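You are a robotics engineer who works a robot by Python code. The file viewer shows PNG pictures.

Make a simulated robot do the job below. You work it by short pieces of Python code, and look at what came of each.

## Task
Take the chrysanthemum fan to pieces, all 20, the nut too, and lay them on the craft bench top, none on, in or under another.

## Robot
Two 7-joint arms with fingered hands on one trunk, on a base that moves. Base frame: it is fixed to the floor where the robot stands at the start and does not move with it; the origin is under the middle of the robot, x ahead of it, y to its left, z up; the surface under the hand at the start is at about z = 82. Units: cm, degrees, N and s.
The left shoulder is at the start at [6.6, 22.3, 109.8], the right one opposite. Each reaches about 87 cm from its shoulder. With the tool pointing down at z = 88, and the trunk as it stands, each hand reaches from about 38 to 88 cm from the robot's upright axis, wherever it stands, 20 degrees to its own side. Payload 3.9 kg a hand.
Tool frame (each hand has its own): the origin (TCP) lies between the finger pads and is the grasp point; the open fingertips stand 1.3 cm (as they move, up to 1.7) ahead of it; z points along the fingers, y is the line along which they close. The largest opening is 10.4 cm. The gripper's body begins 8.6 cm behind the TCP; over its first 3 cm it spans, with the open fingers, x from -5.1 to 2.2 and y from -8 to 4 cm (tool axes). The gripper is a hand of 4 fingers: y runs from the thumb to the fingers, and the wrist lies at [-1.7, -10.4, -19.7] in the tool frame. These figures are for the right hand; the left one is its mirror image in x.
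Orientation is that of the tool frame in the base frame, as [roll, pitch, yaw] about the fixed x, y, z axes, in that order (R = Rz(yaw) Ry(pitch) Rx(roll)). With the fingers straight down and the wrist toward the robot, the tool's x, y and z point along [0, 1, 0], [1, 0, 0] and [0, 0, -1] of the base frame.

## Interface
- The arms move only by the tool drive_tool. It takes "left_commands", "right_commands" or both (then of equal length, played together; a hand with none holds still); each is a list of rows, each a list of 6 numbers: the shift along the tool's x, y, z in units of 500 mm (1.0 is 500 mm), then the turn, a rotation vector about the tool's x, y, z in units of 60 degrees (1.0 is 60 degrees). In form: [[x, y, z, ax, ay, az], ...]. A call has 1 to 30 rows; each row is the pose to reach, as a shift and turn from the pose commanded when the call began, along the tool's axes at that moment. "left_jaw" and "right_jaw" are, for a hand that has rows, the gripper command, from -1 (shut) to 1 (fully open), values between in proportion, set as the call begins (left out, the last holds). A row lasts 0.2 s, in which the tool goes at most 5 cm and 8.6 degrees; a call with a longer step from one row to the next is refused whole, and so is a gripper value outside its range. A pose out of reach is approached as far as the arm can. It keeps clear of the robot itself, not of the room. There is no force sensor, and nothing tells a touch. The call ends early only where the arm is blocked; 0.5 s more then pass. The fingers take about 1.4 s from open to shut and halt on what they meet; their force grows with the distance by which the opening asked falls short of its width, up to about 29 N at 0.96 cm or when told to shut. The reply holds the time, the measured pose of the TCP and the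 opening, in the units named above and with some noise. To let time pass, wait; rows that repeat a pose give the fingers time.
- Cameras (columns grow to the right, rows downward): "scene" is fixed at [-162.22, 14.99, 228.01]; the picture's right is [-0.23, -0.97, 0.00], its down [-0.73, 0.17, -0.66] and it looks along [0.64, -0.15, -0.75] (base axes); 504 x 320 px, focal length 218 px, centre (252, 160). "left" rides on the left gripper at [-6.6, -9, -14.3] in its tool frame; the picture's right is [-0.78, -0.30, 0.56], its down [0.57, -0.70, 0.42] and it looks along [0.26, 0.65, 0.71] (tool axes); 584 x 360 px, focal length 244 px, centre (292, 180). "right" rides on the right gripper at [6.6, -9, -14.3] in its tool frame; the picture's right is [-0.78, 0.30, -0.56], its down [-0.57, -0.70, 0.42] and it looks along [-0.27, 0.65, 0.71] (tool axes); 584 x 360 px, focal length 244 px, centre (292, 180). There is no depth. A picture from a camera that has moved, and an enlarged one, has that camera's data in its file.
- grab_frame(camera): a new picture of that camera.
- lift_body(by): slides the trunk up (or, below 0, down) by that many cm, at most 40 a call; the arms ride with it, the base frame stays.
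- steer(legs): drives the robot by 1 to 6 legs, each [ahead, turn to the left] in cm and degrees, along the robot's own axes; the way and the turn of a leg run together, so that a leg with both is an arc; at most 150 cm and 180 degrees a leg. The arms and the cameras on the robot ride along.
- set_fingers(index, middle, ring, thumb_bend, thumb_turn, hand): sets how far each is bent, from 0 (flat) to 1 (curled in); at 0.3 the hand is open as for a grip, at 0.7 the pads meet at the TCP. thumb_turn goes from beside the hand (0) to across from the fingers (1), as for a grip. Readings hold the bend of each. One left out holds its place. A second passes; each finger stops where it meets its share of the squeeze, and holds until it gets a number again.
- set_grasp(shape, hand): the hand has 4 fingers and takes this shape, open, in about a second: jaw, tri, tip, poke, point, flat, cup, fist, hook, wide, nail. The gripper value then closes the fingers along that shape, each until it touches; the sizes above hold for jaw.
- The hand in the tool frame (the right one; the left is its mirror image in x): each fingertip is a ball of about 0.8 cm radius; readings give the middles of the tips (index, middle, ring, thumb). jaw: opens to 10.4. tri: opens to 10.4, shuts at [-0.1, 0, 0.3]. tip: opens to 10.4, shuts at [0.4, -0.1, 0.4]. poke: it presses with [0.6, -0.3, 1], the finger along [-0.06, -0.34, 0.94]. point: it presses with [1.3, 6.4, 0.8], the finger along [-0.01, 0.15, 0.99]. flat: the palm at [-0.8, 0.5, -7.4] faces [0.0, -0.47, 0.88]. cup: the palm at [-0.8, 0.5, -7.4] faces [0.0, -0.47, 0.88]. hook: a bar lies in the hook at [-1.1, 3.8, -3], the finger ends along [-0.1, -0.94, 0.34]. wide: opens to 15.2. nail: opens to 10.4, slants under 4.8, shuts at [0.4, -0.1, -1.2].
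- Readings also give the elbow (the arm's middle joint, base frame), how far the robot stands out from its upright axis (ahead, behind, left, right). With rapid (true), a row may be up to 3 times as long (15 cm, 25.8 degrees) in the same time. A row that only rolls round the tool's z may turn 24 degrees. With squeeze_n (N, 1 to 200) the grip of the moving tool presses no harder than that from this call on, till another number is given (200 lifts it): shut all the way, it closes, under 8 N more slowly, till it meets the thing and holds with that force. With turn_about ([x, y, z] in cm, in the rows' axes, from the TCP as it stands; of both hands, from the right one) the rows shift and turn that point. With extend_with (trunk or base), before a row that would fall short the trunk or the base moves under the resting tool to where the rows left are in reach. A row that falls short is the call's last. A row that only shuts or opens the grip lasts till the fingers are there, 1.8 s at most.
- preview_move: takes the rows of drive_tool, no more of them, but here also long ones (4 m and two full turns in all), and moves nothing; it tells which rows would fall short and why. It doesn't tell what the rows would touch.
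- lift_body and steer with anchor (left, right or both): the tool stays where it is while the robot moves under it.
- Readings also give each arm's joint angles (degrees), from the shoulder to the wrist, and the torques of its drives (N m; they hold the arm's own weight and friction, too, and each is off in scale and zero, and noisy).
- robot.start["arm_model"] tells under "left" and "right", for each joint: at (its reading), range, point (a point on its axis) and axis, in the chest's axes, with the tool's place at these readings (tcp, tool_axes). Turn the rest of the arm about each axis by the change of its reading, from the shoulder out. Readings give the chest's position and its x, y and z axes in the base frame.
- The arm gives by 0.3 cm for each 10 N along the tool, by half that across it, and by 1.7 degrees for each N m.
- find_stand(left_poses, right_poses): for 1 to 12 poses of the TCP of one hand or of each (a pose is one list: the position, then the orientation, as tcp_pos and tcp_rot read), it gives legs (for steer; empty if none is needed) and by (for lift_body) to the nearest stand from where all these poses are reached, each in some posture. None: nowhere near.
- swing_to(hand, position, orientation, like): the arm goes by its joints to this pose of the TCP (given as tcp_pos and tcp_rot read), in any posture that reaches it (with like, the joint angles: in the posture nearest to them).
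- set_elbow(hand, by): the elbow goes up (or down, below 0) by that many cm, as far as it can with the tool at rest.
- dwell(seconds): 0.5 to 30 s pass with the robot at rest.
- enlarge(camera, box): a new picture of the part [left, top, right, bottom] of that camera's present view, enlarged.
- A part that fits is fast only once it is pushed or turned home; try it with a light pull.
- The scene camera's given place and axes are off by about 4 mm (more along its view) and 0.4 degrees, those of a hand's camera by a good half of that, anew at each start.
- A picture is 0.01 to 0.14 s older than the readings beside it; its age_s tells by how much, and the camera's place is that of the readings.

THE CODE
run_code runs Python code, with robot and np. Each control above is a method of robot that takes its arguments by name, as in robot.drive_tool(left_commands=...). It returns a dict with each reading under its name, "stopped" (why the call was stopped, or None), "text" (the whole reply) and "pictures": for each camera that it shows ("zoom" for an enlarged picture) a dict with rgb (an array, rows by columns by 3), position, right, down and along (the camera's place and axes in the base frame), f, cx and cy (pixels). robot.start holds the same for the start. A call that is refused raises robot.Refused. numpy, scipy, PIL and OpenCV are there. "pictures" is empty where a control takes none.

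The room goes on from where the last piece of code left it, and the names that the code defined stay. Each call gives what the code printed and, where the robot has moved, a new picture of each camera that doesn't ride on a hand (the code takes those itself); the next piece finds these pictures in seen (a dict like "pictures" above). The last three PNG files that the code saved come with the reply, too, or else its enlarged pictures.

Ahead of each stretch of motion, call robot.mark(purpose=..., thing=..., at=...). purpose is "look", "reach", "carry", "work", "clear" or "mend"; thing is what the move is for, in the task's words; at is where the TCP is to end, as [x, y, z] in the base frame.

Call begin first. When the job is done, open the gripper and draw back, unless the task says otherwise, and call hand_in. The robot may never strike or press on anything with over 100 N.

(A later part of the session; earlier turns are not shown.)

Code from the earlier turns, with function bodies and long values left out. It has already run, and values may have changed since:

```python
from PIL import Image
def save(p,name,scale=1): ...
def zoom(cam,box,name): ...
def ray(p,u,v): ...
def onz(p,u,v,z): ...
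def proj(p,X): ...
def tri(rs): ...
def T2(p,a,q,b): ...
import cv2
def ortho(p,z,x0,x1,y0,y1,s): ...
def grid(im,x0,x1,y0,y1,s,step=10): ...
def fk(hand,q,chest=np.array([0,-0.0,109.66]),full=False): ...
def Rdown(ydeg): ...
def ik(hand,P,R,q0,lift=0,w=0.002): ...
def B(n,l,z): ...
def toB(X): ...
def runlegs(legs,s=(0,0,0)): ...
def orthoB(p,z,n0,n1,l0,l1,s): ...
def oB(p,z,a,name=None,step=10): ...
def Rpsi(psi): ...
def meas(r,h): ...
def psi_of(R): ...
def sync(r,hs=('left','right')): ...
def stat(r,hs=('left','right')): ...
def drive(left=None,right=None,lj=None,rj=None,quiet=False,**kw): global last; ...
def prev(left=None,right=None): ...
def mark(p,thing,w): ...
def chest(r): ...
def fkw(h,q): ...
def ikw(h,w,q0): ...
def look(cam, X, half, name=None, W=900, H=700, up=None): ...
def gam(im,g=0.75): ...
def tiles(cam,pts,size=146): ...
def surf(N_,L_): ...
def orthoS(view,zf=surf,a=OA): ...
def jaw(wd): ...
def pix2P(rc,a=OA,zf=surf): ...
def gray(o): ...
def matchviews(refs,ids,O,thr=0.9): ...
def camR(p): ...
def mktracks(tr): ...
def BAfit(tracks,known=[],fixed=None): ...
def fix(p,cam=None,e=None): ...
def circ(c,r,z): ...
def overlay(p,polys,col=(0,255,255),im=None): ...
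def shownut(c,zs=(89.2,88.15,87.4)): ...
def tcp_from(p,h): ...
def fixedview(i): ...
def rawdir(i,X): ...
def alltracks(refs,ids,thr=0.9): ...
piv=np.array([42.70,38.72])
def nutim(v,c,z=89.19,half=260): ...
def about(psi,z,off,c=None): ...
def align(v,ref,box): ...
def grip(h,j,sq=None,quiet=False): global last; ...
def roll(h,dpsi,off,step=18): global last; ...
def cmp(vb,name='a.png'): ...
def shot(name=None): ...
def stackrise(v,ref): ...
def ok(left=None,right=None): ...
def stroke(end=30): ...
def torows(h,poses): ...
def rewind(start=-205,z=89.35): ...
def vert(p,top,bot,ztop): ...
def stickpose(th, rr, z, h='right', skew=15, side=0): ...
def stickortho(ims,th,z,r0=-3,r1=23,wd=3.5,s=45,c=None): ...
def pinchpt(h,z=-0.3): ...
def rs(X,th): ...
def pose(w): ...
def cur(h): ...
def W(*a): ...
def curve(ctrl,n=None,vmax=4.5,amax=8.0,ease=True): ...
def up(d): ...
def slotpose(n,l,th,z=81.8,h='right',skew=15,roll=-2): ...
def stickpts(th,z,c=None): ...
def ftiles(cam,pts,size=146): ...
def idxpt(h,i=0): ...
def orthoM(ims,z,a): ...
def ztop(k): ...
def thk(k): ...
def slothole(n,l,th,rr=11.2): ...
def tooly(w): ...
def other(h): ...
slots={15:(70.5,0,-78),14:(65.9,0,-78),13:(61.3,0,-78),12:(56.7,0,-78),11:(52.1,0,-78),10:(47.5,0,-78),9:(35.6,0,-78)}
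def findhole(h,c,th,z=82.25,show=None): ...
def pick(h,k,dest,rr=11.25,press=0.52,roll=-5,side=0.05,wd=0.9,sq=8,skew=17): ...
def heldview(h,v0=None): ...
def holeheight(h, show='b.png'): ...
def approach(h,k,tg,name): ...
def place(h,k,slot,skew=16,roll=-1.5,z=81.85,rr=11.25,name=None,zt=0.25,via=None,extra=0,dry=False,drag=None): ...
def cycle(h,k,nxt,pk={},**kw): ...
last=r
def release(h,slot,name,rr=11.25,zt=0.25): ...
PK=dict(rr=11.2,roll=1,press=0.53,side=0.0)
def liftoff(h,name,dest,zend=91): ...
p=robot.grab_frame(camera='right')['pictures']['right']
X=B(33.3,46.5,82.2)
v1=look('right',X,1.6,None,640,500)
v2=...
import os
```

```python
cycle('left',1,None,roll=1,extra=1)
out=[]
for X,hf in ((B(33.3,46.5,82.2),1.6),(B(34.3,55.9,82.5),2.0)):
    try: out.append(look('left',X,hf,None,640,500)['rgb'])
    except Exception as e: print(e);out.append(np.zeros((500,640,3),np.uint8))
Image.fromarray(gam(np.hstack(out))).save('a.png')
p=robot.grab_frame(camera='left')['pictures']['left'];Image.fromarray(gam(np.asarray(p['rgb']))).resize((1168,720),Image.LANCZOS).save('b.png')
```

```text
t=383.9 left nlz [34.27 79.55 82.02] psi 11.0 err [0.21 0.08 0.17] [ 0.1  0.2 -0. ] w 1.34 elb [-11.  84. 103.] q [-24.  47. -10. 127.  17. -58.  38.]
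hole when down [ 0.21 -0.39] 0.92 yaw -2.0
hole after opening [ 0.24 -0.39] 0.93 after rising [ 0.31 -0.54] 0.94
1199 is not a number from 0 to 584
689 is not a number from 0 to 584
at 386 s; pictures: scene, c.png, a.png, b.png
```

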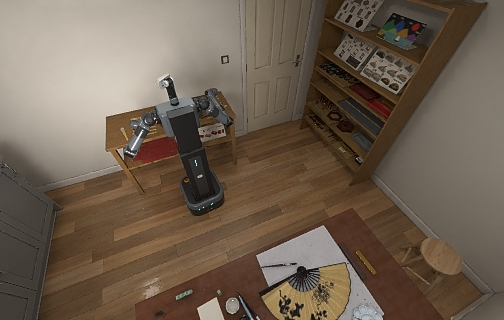

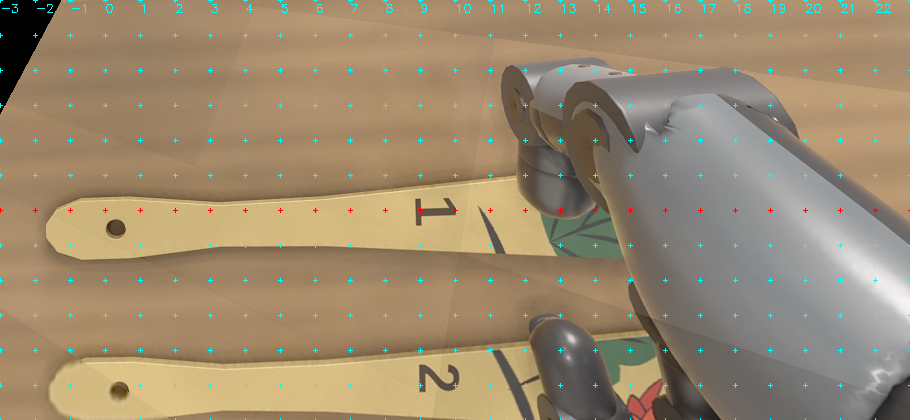

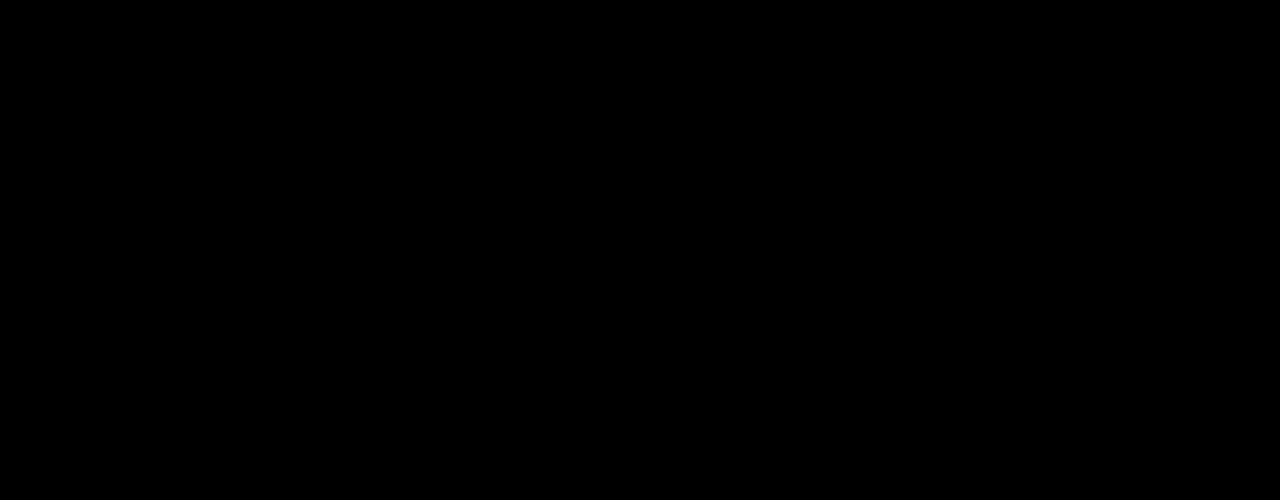

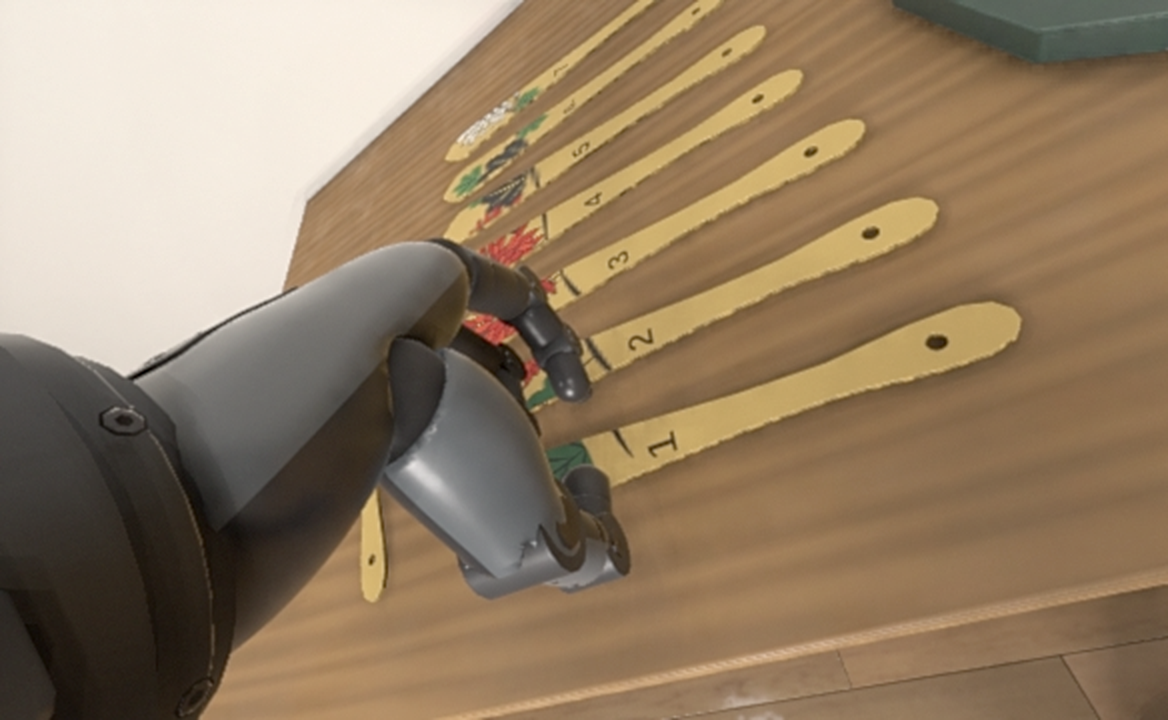

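```python
fs=sorted(os.listdir('pics'));print(len(fs),fs[:10],fs[-10:])
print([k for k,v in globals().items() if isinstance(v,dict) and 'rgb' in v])
```

```text
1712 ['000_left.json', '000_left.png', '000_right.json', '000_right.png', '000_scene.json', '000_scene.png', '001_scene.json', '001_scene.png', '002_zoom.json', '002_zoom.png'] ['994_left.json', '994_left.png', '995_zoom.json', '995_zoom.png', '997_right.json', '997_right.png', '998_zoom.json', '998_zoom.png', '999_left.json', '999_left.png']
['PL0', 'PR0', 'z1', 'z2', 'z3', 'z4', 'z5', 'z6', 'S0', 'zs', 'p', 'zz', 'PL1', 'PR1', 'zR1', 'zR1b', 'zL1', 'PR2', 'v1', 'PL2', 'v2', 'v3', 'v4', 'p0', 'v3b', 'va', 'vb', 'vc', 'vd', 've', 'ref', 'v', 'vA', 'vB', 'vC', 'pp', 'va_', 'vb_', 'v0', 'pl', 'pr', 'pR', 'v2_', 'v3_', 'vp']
at 386 s; pictures: none, as the robot has not moved
```

```python
import json
zs_=sorted([f for f in fs if f.endswith('_zoom.png')],key=lambda f:int(f.split('_')[0]))
print(len(zs_));print(open('pics/'+zs_[20][:-4]+'.json').read()[:600])
# contact sheet of zooms that hold a good share of washer-white
cand=[]
for f in zs_:
    a=np.asarray(Image.open('pics/'+f).convert('RGB')).astype(int)
    H,Wd=a.shape[:2];c=a[H//4:3*H//4,Wd//4:3*Wd//4]
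    m=((c.min(2)>135)&((c.max(2)-c.min(2))<50)).mean()
    cand.append((f,m))
sel=[f for f,m in cand if m>0.05 and int(f.split('_')[0])<700]
print(len(sel),sel)
th=[Image.open('pics/'+f).convert('RGB').resize((160,100)) for f in sel[:64]]
S=Image.new('RGB',(1280,800))
from PIL import ImageDraw
for i,t in enumerate(th):
    ImageDraw.Draw(t).text((2,2),sel[i].split('_')[0],fill=(255,0,0));S.paste(t,(160*(i%8),100*(i//8)))
S.save('a.png')
```

```text
472
{"position": [23.66, 53.65, 114.38], "right": [-0.7837, -0.278, -0.5554], "down": [-0.0202, 0.9051, -0.4246], "along": [0.6208, -0.3216, -0.715], "f": 976.8, "cx": 244.0, "cy": -360.0, "age_s": 0.048}
11 ['002_zoom.png', '007_zoom.png', '008_zoom.png', '012_zoom.png', '022_zoom.png', '044_zoom.png', '278_zoom.png', '281_zoom.png', '282_zoom.png', '419_zoom.png', '438_zoom.png']
at 386 s; pictures: a.png
```

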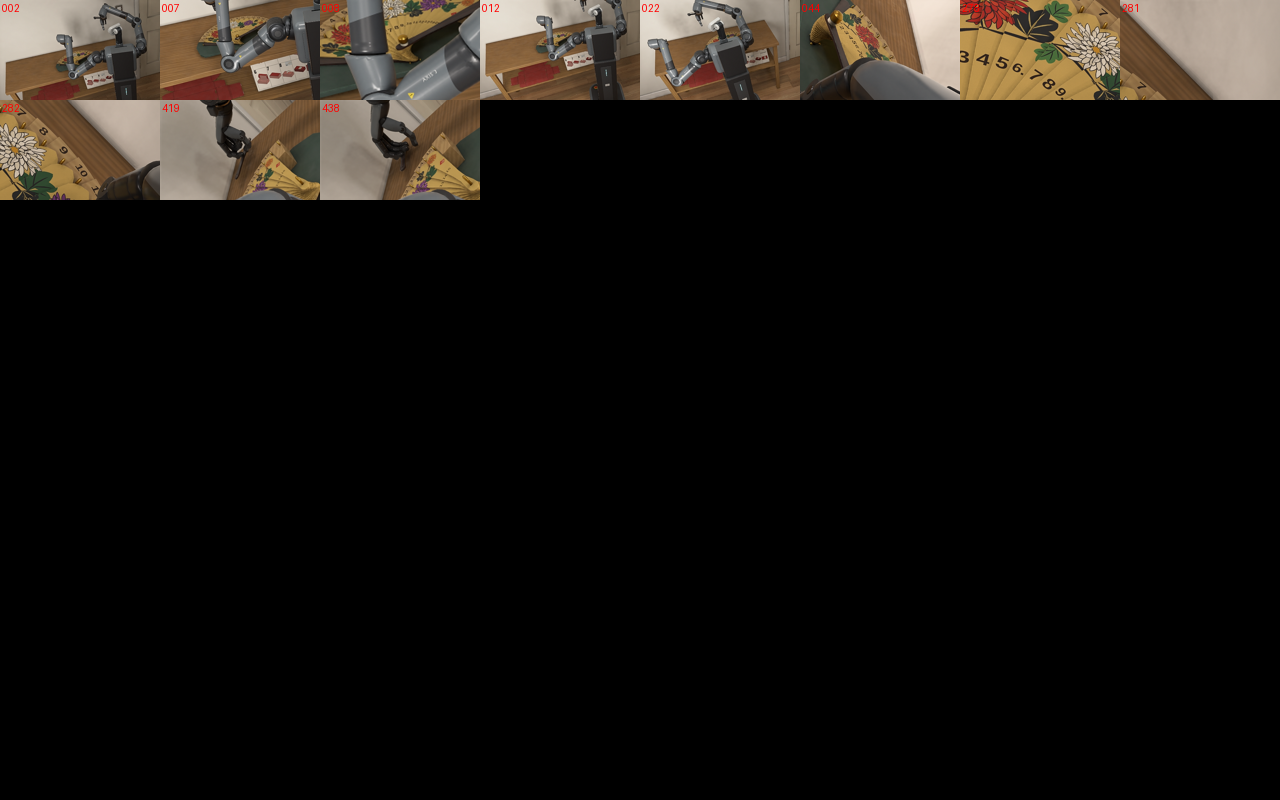

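```python
sel=[f for f in zs_ if 190<int(f.split('_')[0])<330]
print(len(sel))
S=Image.new('RGB',(1280,1000))
for i,f in enumerate(sel[:80]):
    t=Image.fromarray(gam(np.asarray(Image.open('pics/'+f).convert('RGB')))).resize((160,100))
    ImageDraw.Draw(t).text((2,2),f.split('_')[0],fill=(255,0,0));S.paste(t,(160*(i%8),100*(i//8)))
S.save('a.png')
```

```text
47
at 386 s; pictures: a.png
```

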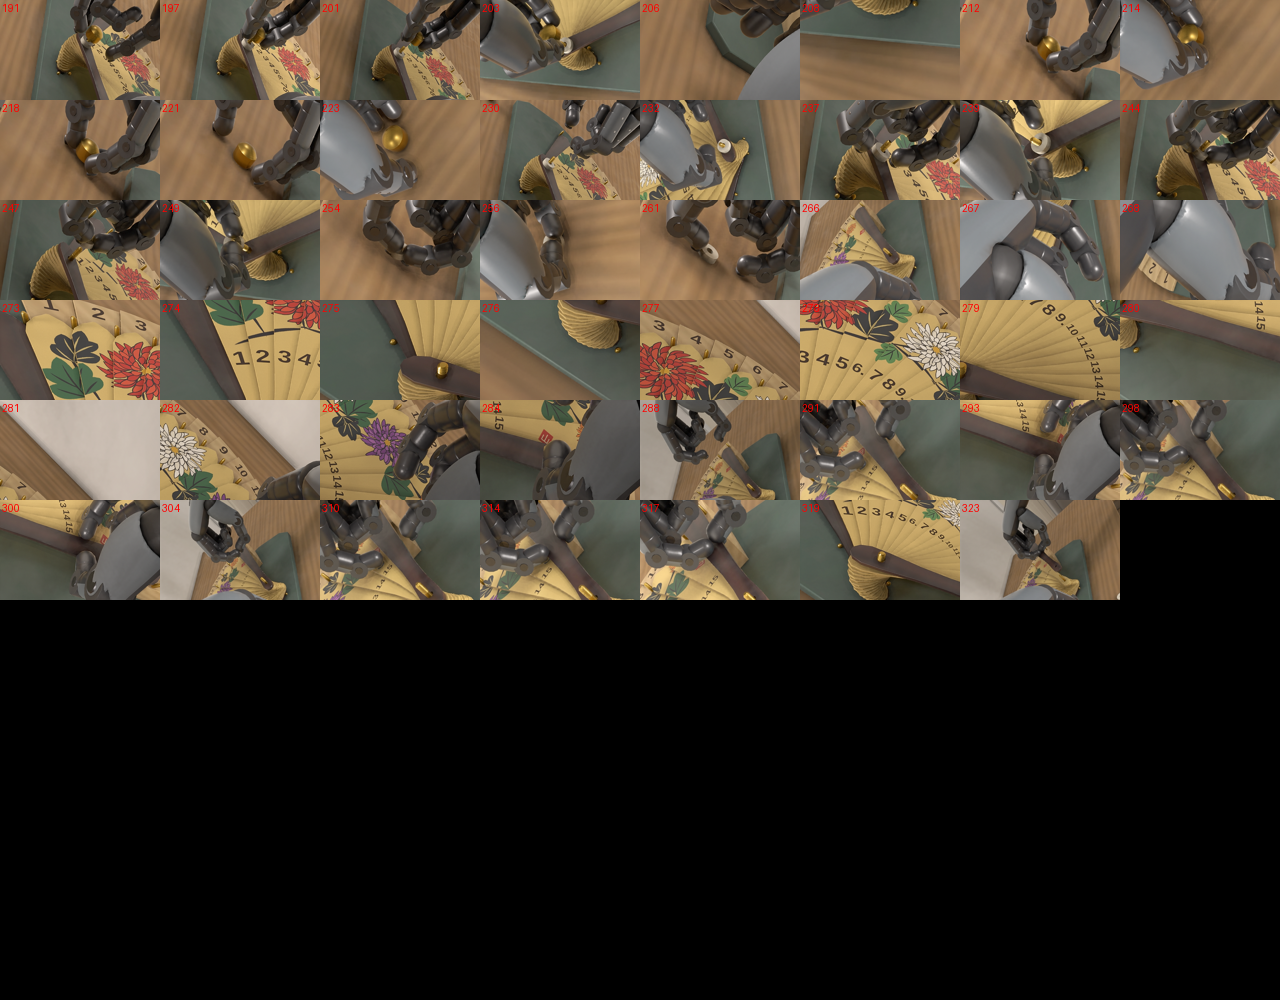

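```python
ids=[221,223,239,249,254,261]
S=Image.new('RGB',(1168,1080))
for i,k in enumerate(ids):
    t=Image.fromarray(gam(np.asarray(Image.open('pics/%03d_zoom.png'%k).convert('RGB')))).resize((584,360))
    S.paste(t,(584*(i%2),360*(i//2)))
S.save('a.png')
```

```text
at 386 s; pictures: a.png
```

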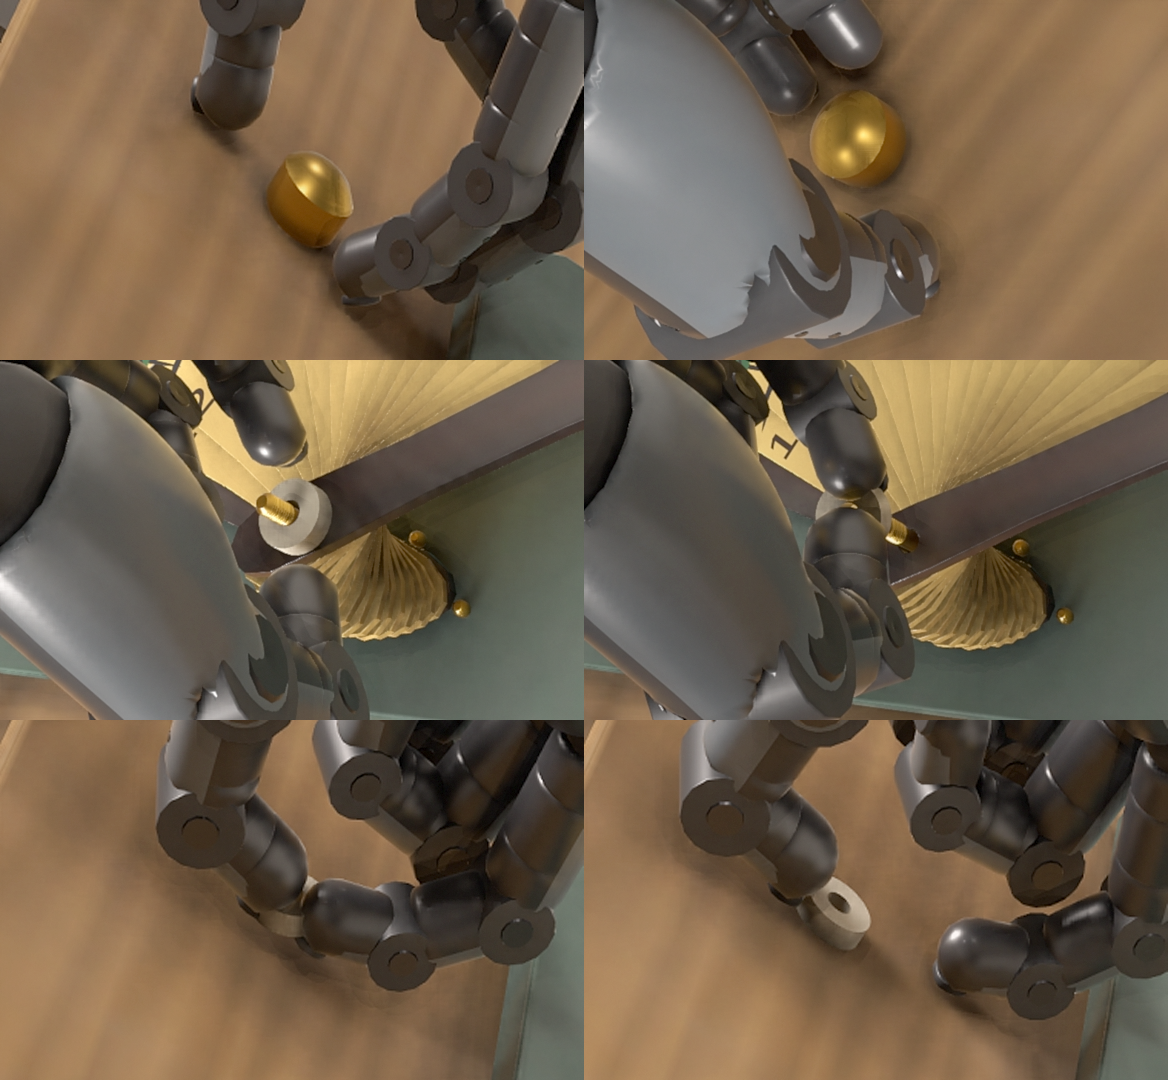

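```python
ims=ftiles('right',np.array([B(n,l,82) for n in(27,52) for l in(8,62)]))
Image.fromarray(gam(orthoM(ims,82.2,(25,50,5,62,20)))).save('a.png')
Image.fromarray(stickortho(ftiles('right',stickpts(68,83.64,piv)),68,83.64,c=piv,wd=4,s=45)).save('b.png')
```

```text
at 386 s; pictures: a.png, b.png
```

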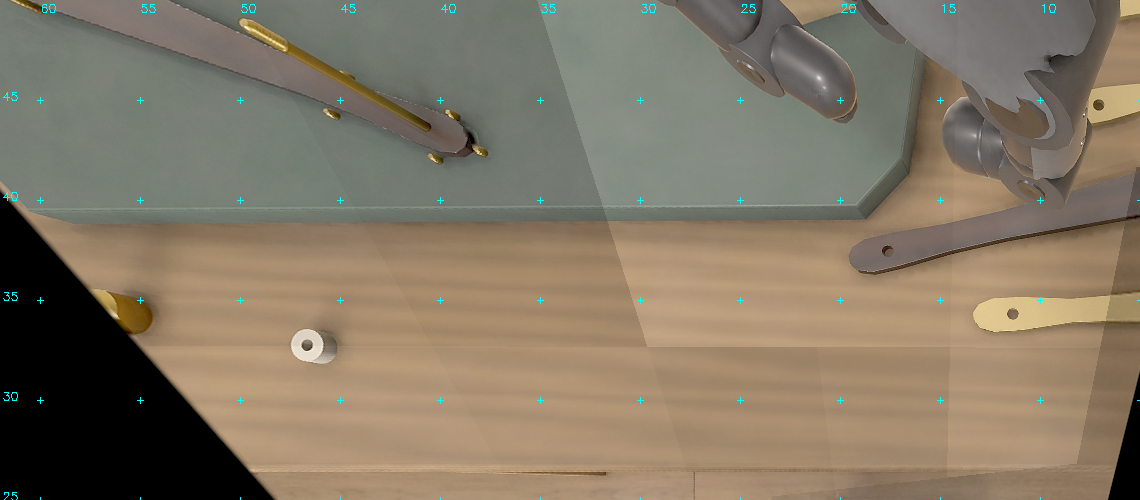

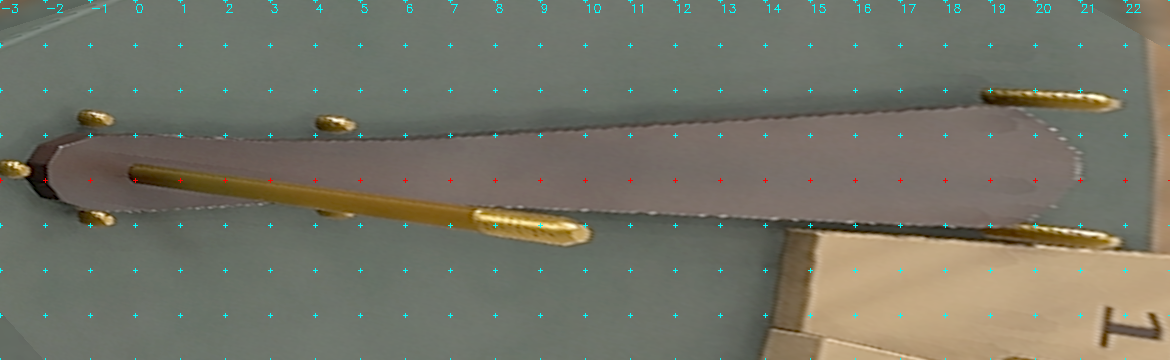

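```python
a=np.radians(68);bolt=piv+0.08*np.array([np.cos(a),np.sin(a)])+0.1*np.array([-np.sin(a),np.cos(a)])
tg=W(about(68.3,87.6,[-0.15,0.0],bolt));print(bolt,tg)
cR=cur('right');cL=cur('left')
wR=curve([cR,W(tg[:2],94,tg[3:]),W(tg[:2],94,tg[3:]),tg+up(1.2)],vmax=3.5)+[tg]
oL=W(36,72,95,-50)
wL=curve([cL,cL+up(10),oL],n=len(wR))
print(np.round(wR,1));print(len(wR),len(wL))
print(ok(left=wL,right=wR))
dest=W(about(85.3,87.6-1.27,[-0.15,0.0],np.array([32.2,20.8])));print(dest)
print(ok(right=wR+curve([tg,tg+up(4),dest+up(5),dest])))
```

```text
[42.64 38.83] [42.5  38.89 87.6  68.3   0.    0.  ]
[[36.4 14.6 93.1 58.6  0.   0. ]
 [37.2 17.8 93.2 59.9  0.   0. ]
 [38.  21.  93.3 61.2  0.   0. ]
 [38.8 24.2 93.4 62.5  0.   0. ]
 [39.6 27.4 93.5 63.7  0.   0. ]
 [40.4 30.6 93.5 65.   0.   0. ]
 [41.2 33.9 93.4 66.3  0.   0. ]
 [42.  37.  92.9 67.6  0.   0. ]
 [42.5 38.8 90.5 68.3  0.   0. ]
 [42.5 38.9 88.8 68.3  0.   0. ]
 [42.5 38.9 87.6 68.3  0.   0. ]]
11 11
True
[32.05 20.81 86.33 85.3   0.    0.  ]
True
at 386 s; pictures: scene
```

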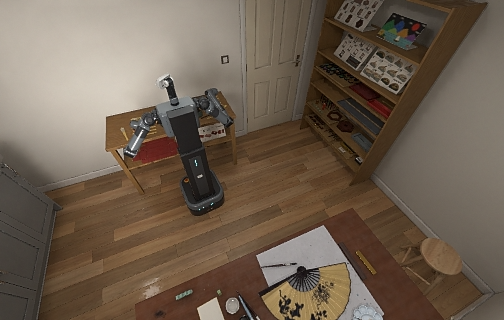

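```python
mark('reach','bottom guard with its bolt',tg)
r=robot.set_grasp(shape='tri',hand='right');print(r['stopped'])
r=drive(left=wL,right=wR,rj=jaw(2.6))
print(r['right_fingertips'],r['right_bend'])
X=B(*bolt,87.3)
v1=look('right',X,3.5,None,640,520);v2=look('left',X,5,None,640,520)
Image.fromarray(gam(np.hstack([v1['rgb'],v2['rgb']]))).save('a.png')
P,R=meas(r,'right');print('bolt in tool',R.T@(X-P))
```

```text
None
t=389.9 left nlz [35.89 72.07 94.77] psi -50.1 err [-0.11  0.07 -0.23] [ 0.3 -0.1  0.1] w 2.73 elb [ -3.  91. 113.] q [-10.  71.   3. 132.  84. -63. -21.]
t=389.9 right nlz [42.41 38.87 87.75] psi 68.3 err [-0.08 -0.02  0.15] [-0.1  0.2  0. ] w 2.65 elb [13.  8. 97.] q [ 11.  28. -29. 121.  44. -78. -17.]
[[0.84, 2.1, 0.35], [-1.07, 2.08, 0.42], [-3.0, -0.67, -5.4], [0.04, -2.27, 0.29]] [0.6, 0.6, 0.95, 0.6, 1.0]
bolt in tool [-0.22  0.04  0.45]
at 390 s; pictures: scene, a.png
```

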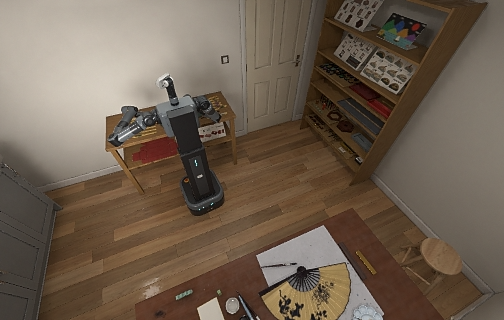

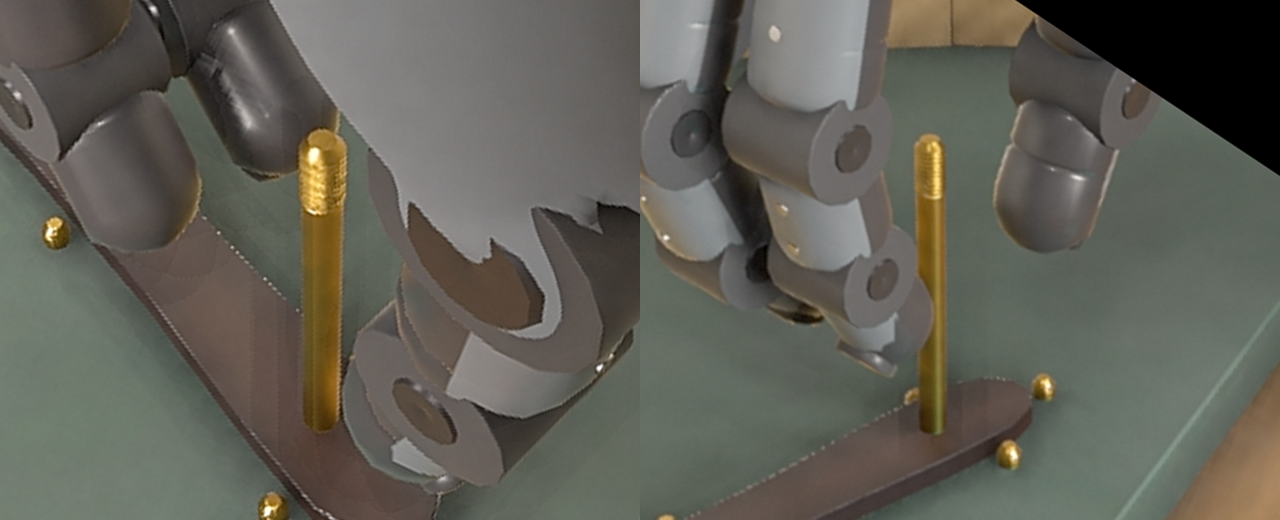

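```python
tips=np.array(r['right_fingertips'])
ims=[]
for v in (v1,v2):
    im=gam(v['rgb']).copy()
    for t in tips[[0,1,3]]:
        Xw=P+R@t;u=proj(v,Xw);rad=0.8*v['f']/np.dot(Xw-v['position'],v['along'])
        cv2.circle(im,(int(u[0]),int(u[1])),int(rad),(0,255,255),1)
    for z in (83.64,87.3,89):
        u=proj(v,B(*bolt,z));cv2.drawMarker(im,(int(u[0]),int(u[1])),(255,0,0),cv2.MARKER_CROSS,14,1)
    ims.append(im)
Image.fromarray(np.hstack(ims)).save('a.png')
```

```text
at 390 s; pictures: a.png
```

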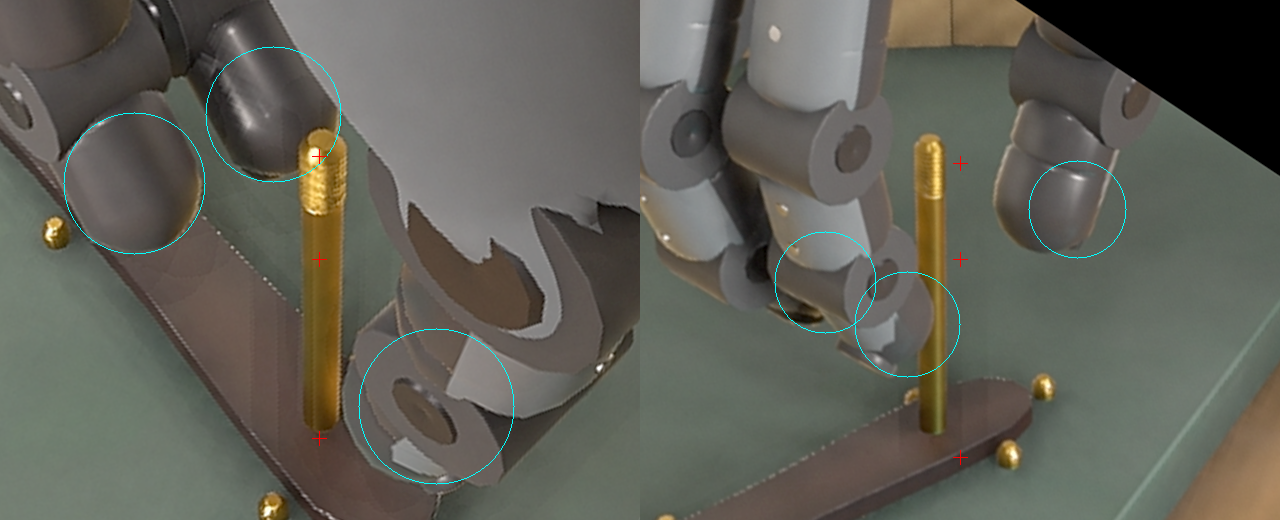

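```python
r=grip('right',-1,12)
v3=look('right',X,3.5,None,640,520);v4=look('left',X,5,None,640,520)
Image.fromarray(gam(np.hstack([v3['rgb'],v4['rgb']]))).save('a.png')
```

```text
t=391.6 right nlz [42.39 38.81 87.6 ] psi 68.3 err [-0.1  -0.07  0.  ] [-0.1  0.1  0. ] w 0.0 elb [13.  8. 97.] q [ 11.  28. -29. 121.  44. -78. -17.]
  tips [[0.66, 0.32, 0.24], [-1.1, 0.24, 0.28], [-3.05, -0.75, -5.59], [0.03, -0.56, 0.1]] [0.71, 0.72, 0.96, 0.71, 1.0]
at 392 s; pictures: scene, a.png
```

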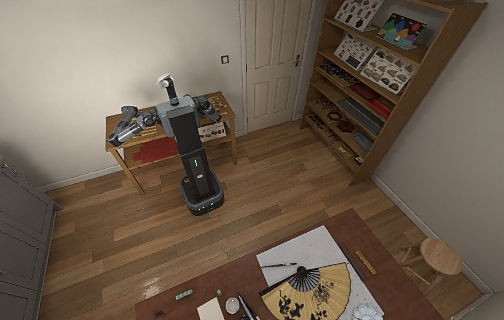

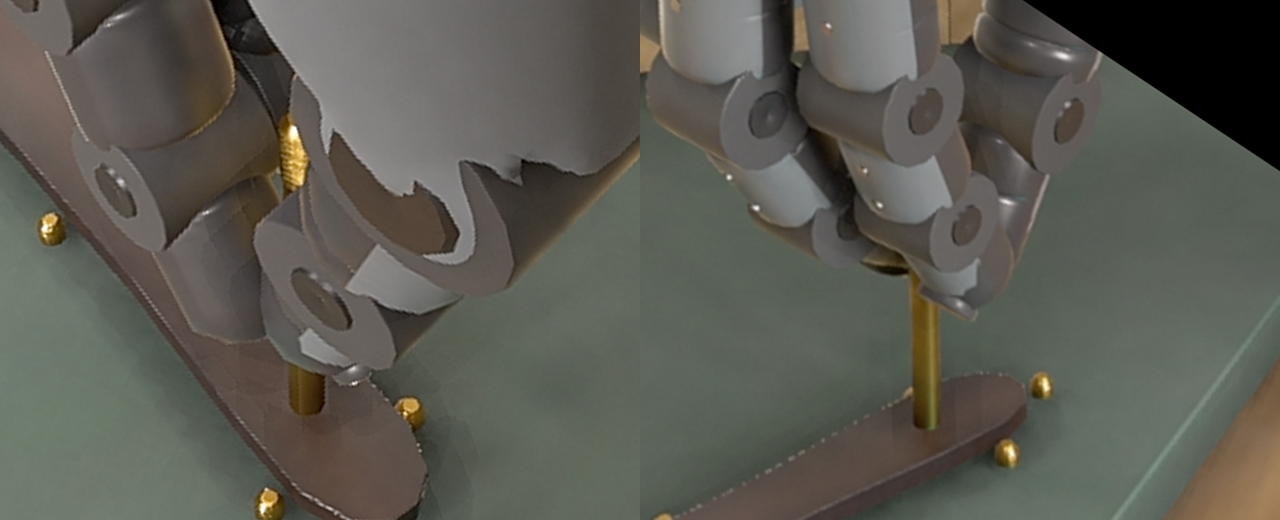

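```python
mark('carry','bottom guard with its bolt',dest)
c=cur('right')
r=drive(right=[c+up(d) for d in (0.4,1.1,2.0,3.0,3.6)])
print(r['right_fingertips'])
Xg=B(bolt[0]+3.5,bolt[1]+8.5,86.5)
v3=look('right',B(*bolt,86.5),6,None,640,520);v4=look('left',Xg,14,None,640,520)
Image.fromarray(gam(np.hstack([v3['rgb'],v4['rgb']]))).save('a.png')
look('left',B(*bolt,86.5),6,'b.png',900,800);
```

```text
t=393.1 right nlz [42.36 38.78 91.24] psi 68.3 err [-0.14 -0.11  0.04] [-0.1  0.1  0. ] w 0.0 elb [15.  8. 97.] q [ 14.  28. -27. 124.  46. -83. -14.]
[[0.69, 0.31, 0.37], [-1.06, -0.1, 0.25], [-3.0, -0.55, -6.36], [0.03, -0.31, 0.12]]
at 393 s; pictures: scene, a.png, b.png
```

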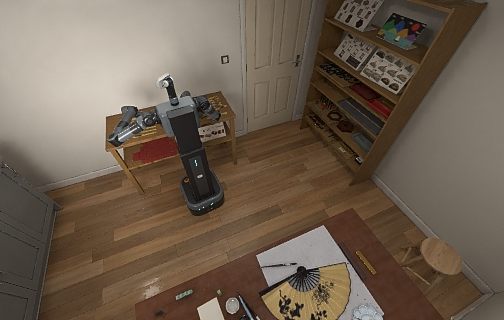

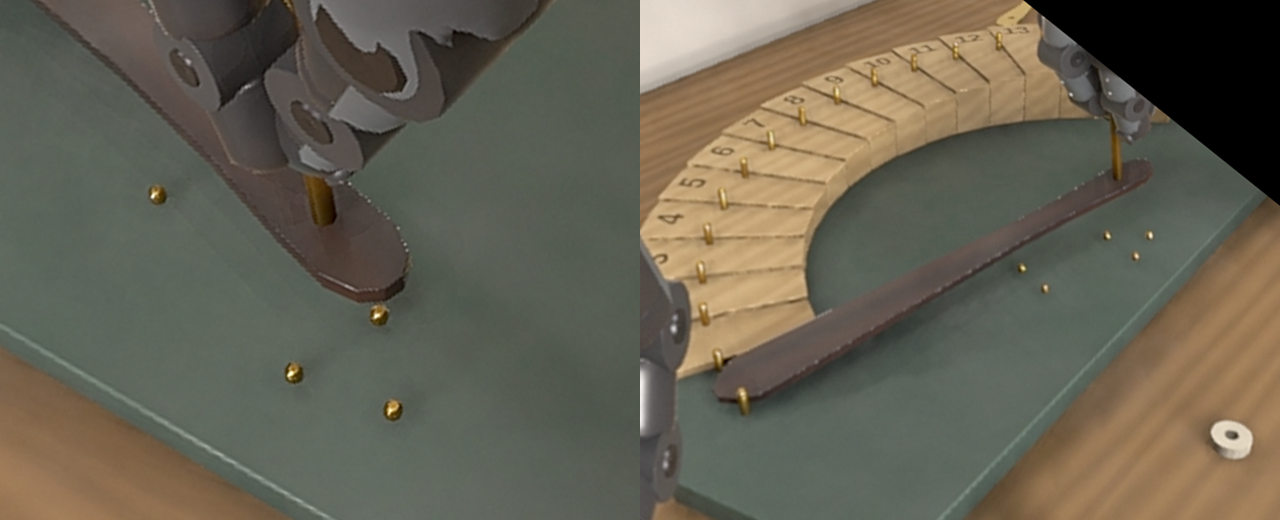

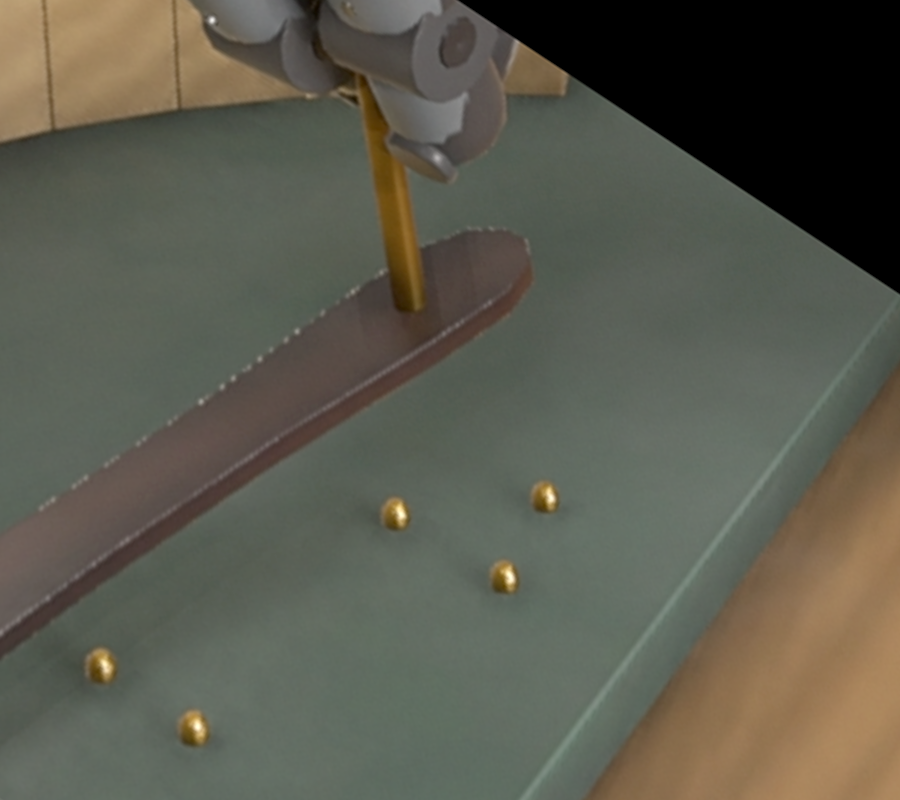

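```python
Xt=B(bolt[0]+19.5*np.cos(np.radians(68.4)),bolt[1]+19.5*np.sin(np.radians(68.4)),84)
v3=look('left',Xt,3.2,None,640,520);v4=look('right',Xt,4,None,640,520)
v5=look('right',B(*bolt,90.5),3,None,640,520);v6=look('left',B(*bolt,90),3,None,640,520)
Image.fromarray(gam(np.vstack([np.hstack([v3['rgb'],v4['rgb']]),np.hstack([v5['rgb'],v6['rgb']])]))).save('a.png')
```

```text
at 393 s; pictures: a.png
```

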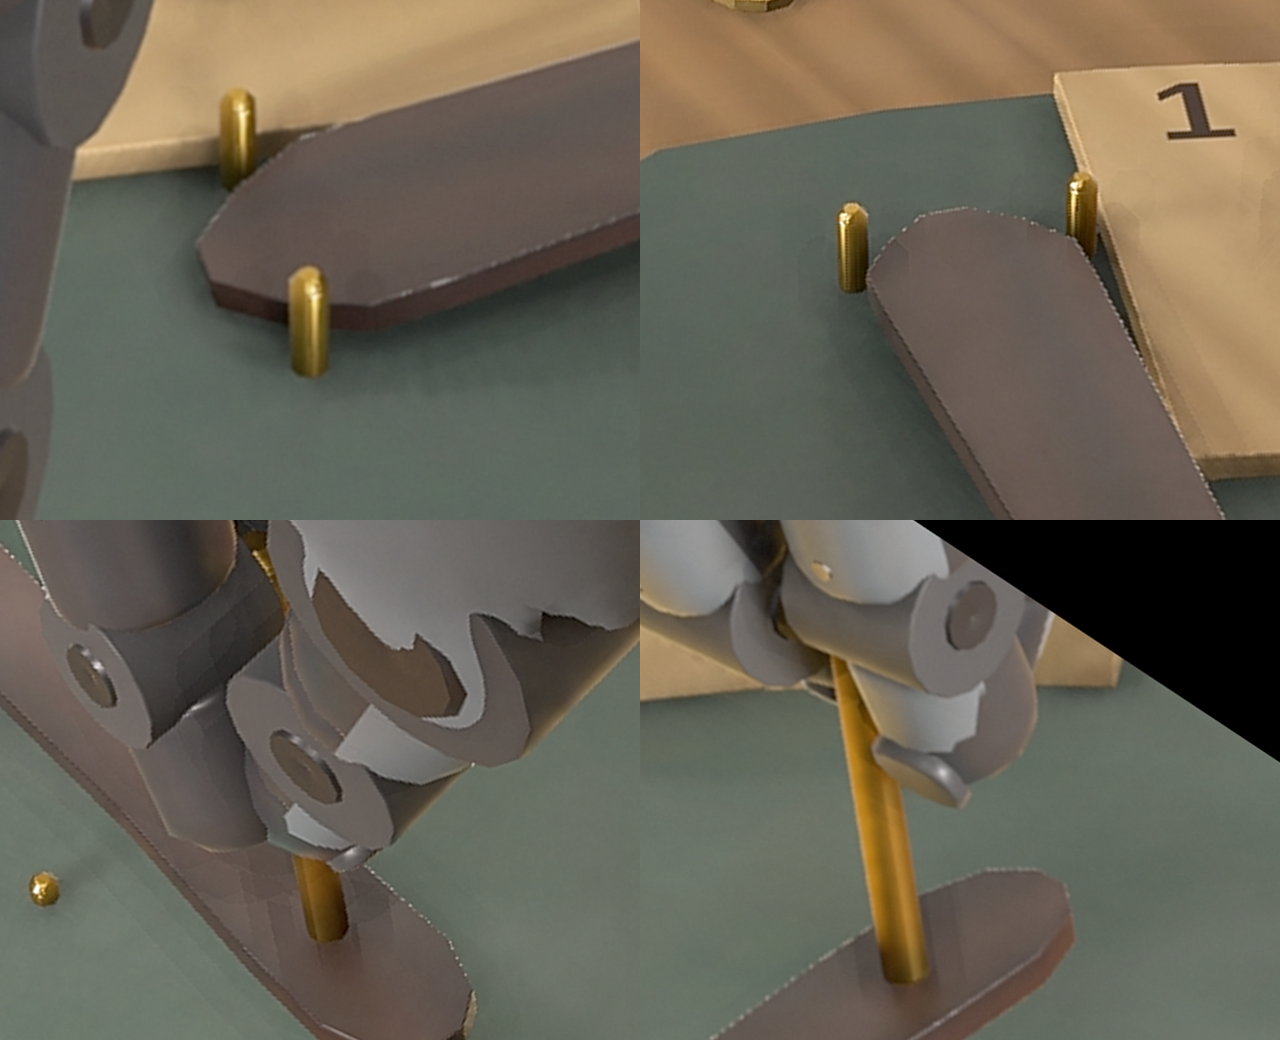

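```python
c=cur('right')
r=drive(right=[c+up(d) for d in (0.7,1.7,2.7,3.2)])
print(r['right_fingertips'])
v3=look('left',Xt,5,None,640,520);v4=look('left',Xg+np.array([0,0,2.]),14,None,640,520)
v5=look('right',B(*bolt,93),4,None,640,520)
try: v6=look('right',Xt,5,None,640,520)
except Exception as e: v6=v5
Image.fromarray(gam(np.vstack([np.hstack([v3['rgb'],v4['rgb']]),np.hstack([v5['rgb'],v6['rgb']])]))).save('a.png')
```

```text
t=394.3 right nlz [42.37 38.76 94.44] psi 68.3 err [-0.13 -0.13  0.04] [-0.1  0.1  0. ] w 0.0 elb [16.  8. 98.] q [ 17.  29. -25. 127.  48. -87. -11.]
[[0.69, 0.31, 0.37], [-1.06, -0.1, 0.25], [-3.0, -0.55, -6.36], [0.03, -0.31, 0.12]]
at 394 s; pictures: scene, a.png
```

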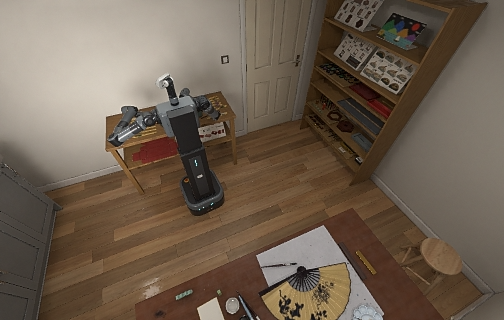

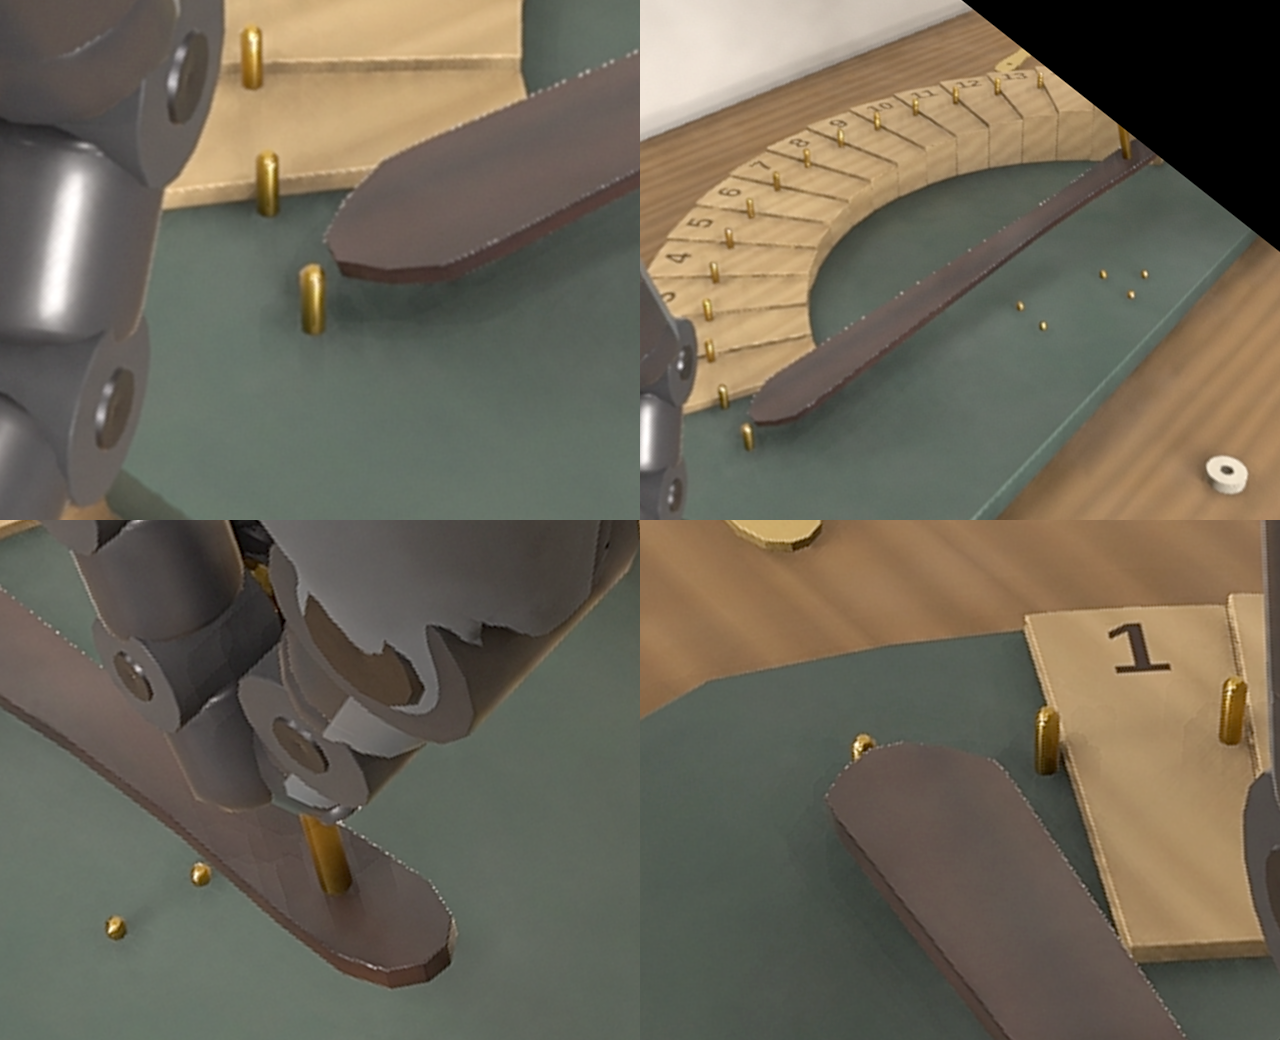

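```python
T,e=tri([ray(fix(v3,'left'),327,250),ray(fix(v6,'right'),265,223)]);print('tip',toB(T).round(2),e)
F,e=tri([ray(fix(v4,'left'),487,156),ray(fix(v5,'right'),335,364)]);print('foot',toB(F).round(2),e)
P,R=meas(last,'right');Tt=R.T@(T-P);Ft=R.T@(F-P);d=Tt-Ft
print(Tt.round(2),Ft.round(2),np.linalg.norm(d),'pitch',np.degrees(np.arctan2(d[2],d[1])),'yaw',np.degrees(np.arctan2(d[0],d[1])))
# roll sign check
for ro in (0,10):
    Pq,Rq,_=pose(W(cur('right')[:4],ro));print(ro,toB(Pq+Rq@Tt).round(1),toB(Pq+Rq@Ft).round(1))
```

```text
tip [48.94 57.46 84.51] [np.float64(0.038553765407226166), np.float64(0.03855376540721018)]
foot [42.5  38.51 90.82] [np.float64(0.15205023979612206), np.float64(0.15205023979612425)]
[ 0.79 19.79  9.97] [-0.22 -0.19  3.62] 20.989733076913616 pitch 17.630977755636966 yaw 2.8924960505235933
0 [49.1 57.6 84.4] [42.6 38.6 90.8]
10 [48.3 55.7 81.1] [42.4 38.1 90.9]
at 394 s; pictures: none, as the robot has not moved
```

```python
psi=82
dest=W(about(psi,86.15,[-0.2,0.9],np.array([32.3,19.3])));ty=tooly(dest);print(dest,ty)
c=cur('right')
td=dest+up(6.3)+2.0*ty
w=curve([c,c+up(3.5),td+up(5),td],vmax=3.2,amax=5)+[dest+up(4.6)+1.35*ty,dest+up(2.9)+0.75*ty,dest+up(1.4)+0.32*ty,dest+up(0.4)+0.08*ty,dest]
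for x in w:
    Pq,Rq,_=pose(x);print(x.round(1)[:4],'tip',toB(Pq+Rq@Tt).round(1))
print(ok(right=w))
```

```text
[31.98 18.44 86.15 82.    0.    0.  ] [0.14 0.99 0.   0.   0.   0.  ]
[42.1 38.1 95.5 68.9] tip [48.5 56.9 85.5]
[40.7 35.7 96.3 70.7] tip [46.5 54.6 86.4]
[39.3 33.2 96.6 72.5] tip [44.5 52.3 86.7]
[37.9 30.6 96.7 74.4] tip [42.5 49.9 86.7]
[36.5 28.1 96.5 76.3] tip [40.4 47.5 86.5]
[35.1 25.5 96.  78.2] tip [38.4 45.1 86.1]
[33.7 23.1 95.3 80. ] tip [36.4 42.7 85.3]
[32.5 20.9 93.8 81.6] tip [34.6 40.6 83.8]
[32.3 20.4 92.4 82. ] tip [34.2 40.1 82.5]
[32.2 19.8 90.8 82. ] tip [34.1 39.5 80.8]
[32.1 19.2 89.1 82. ] tip [34.1 38.9 79.1]
[32.  18.8 87.6 82. ] tip [34.  38.5 77.6]
[32.  18.5 86.6 82. ] tip [34.  38.2 76.6]
[32.  18.4 86.2 82. ] tip [33.9 38.1 76.2]
True
at 394 s; pictures: scene
```

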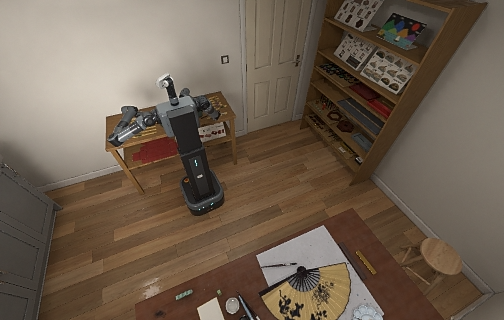

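```python
r=drive(right=w);print(r['right_fingertips'])
bc=np.array([32.3,19.3])
v1=look('right',B(*bc,84),4,None,640,520)
try: v2=look('left',B(33,28,83),13,None,640,520)
except Exception as e: print(e);v2=v1
Image.fromarray(gam(np.hstack([v1['rgb'],v2['rgb']]))).save('a.png')
Image.fromarray(stickortho(ftiles('right',stickpts(85,82.35,bc)),85,82.35,c=bc,wd=6,s=38,r1=29)).save('b.png')
```

```text
t=397.3 right nlz [31.98 18.48 86.15] psi 82.3 err [0.   0.04 0.  ] [-0.  -0.2 -0.3] w 0.0 elb [-2.  2. 99.] q [-20.  35.   6. 134.  70. -90. -55.]
[[0.68, 0.33, 0.2], [-1.09, -0.02, 0.21], [-2.96, -0.48, -6.5], [-0.04, -0.23, 0.08]]
at 398 s; pictures: scene, a.png, b.png
```

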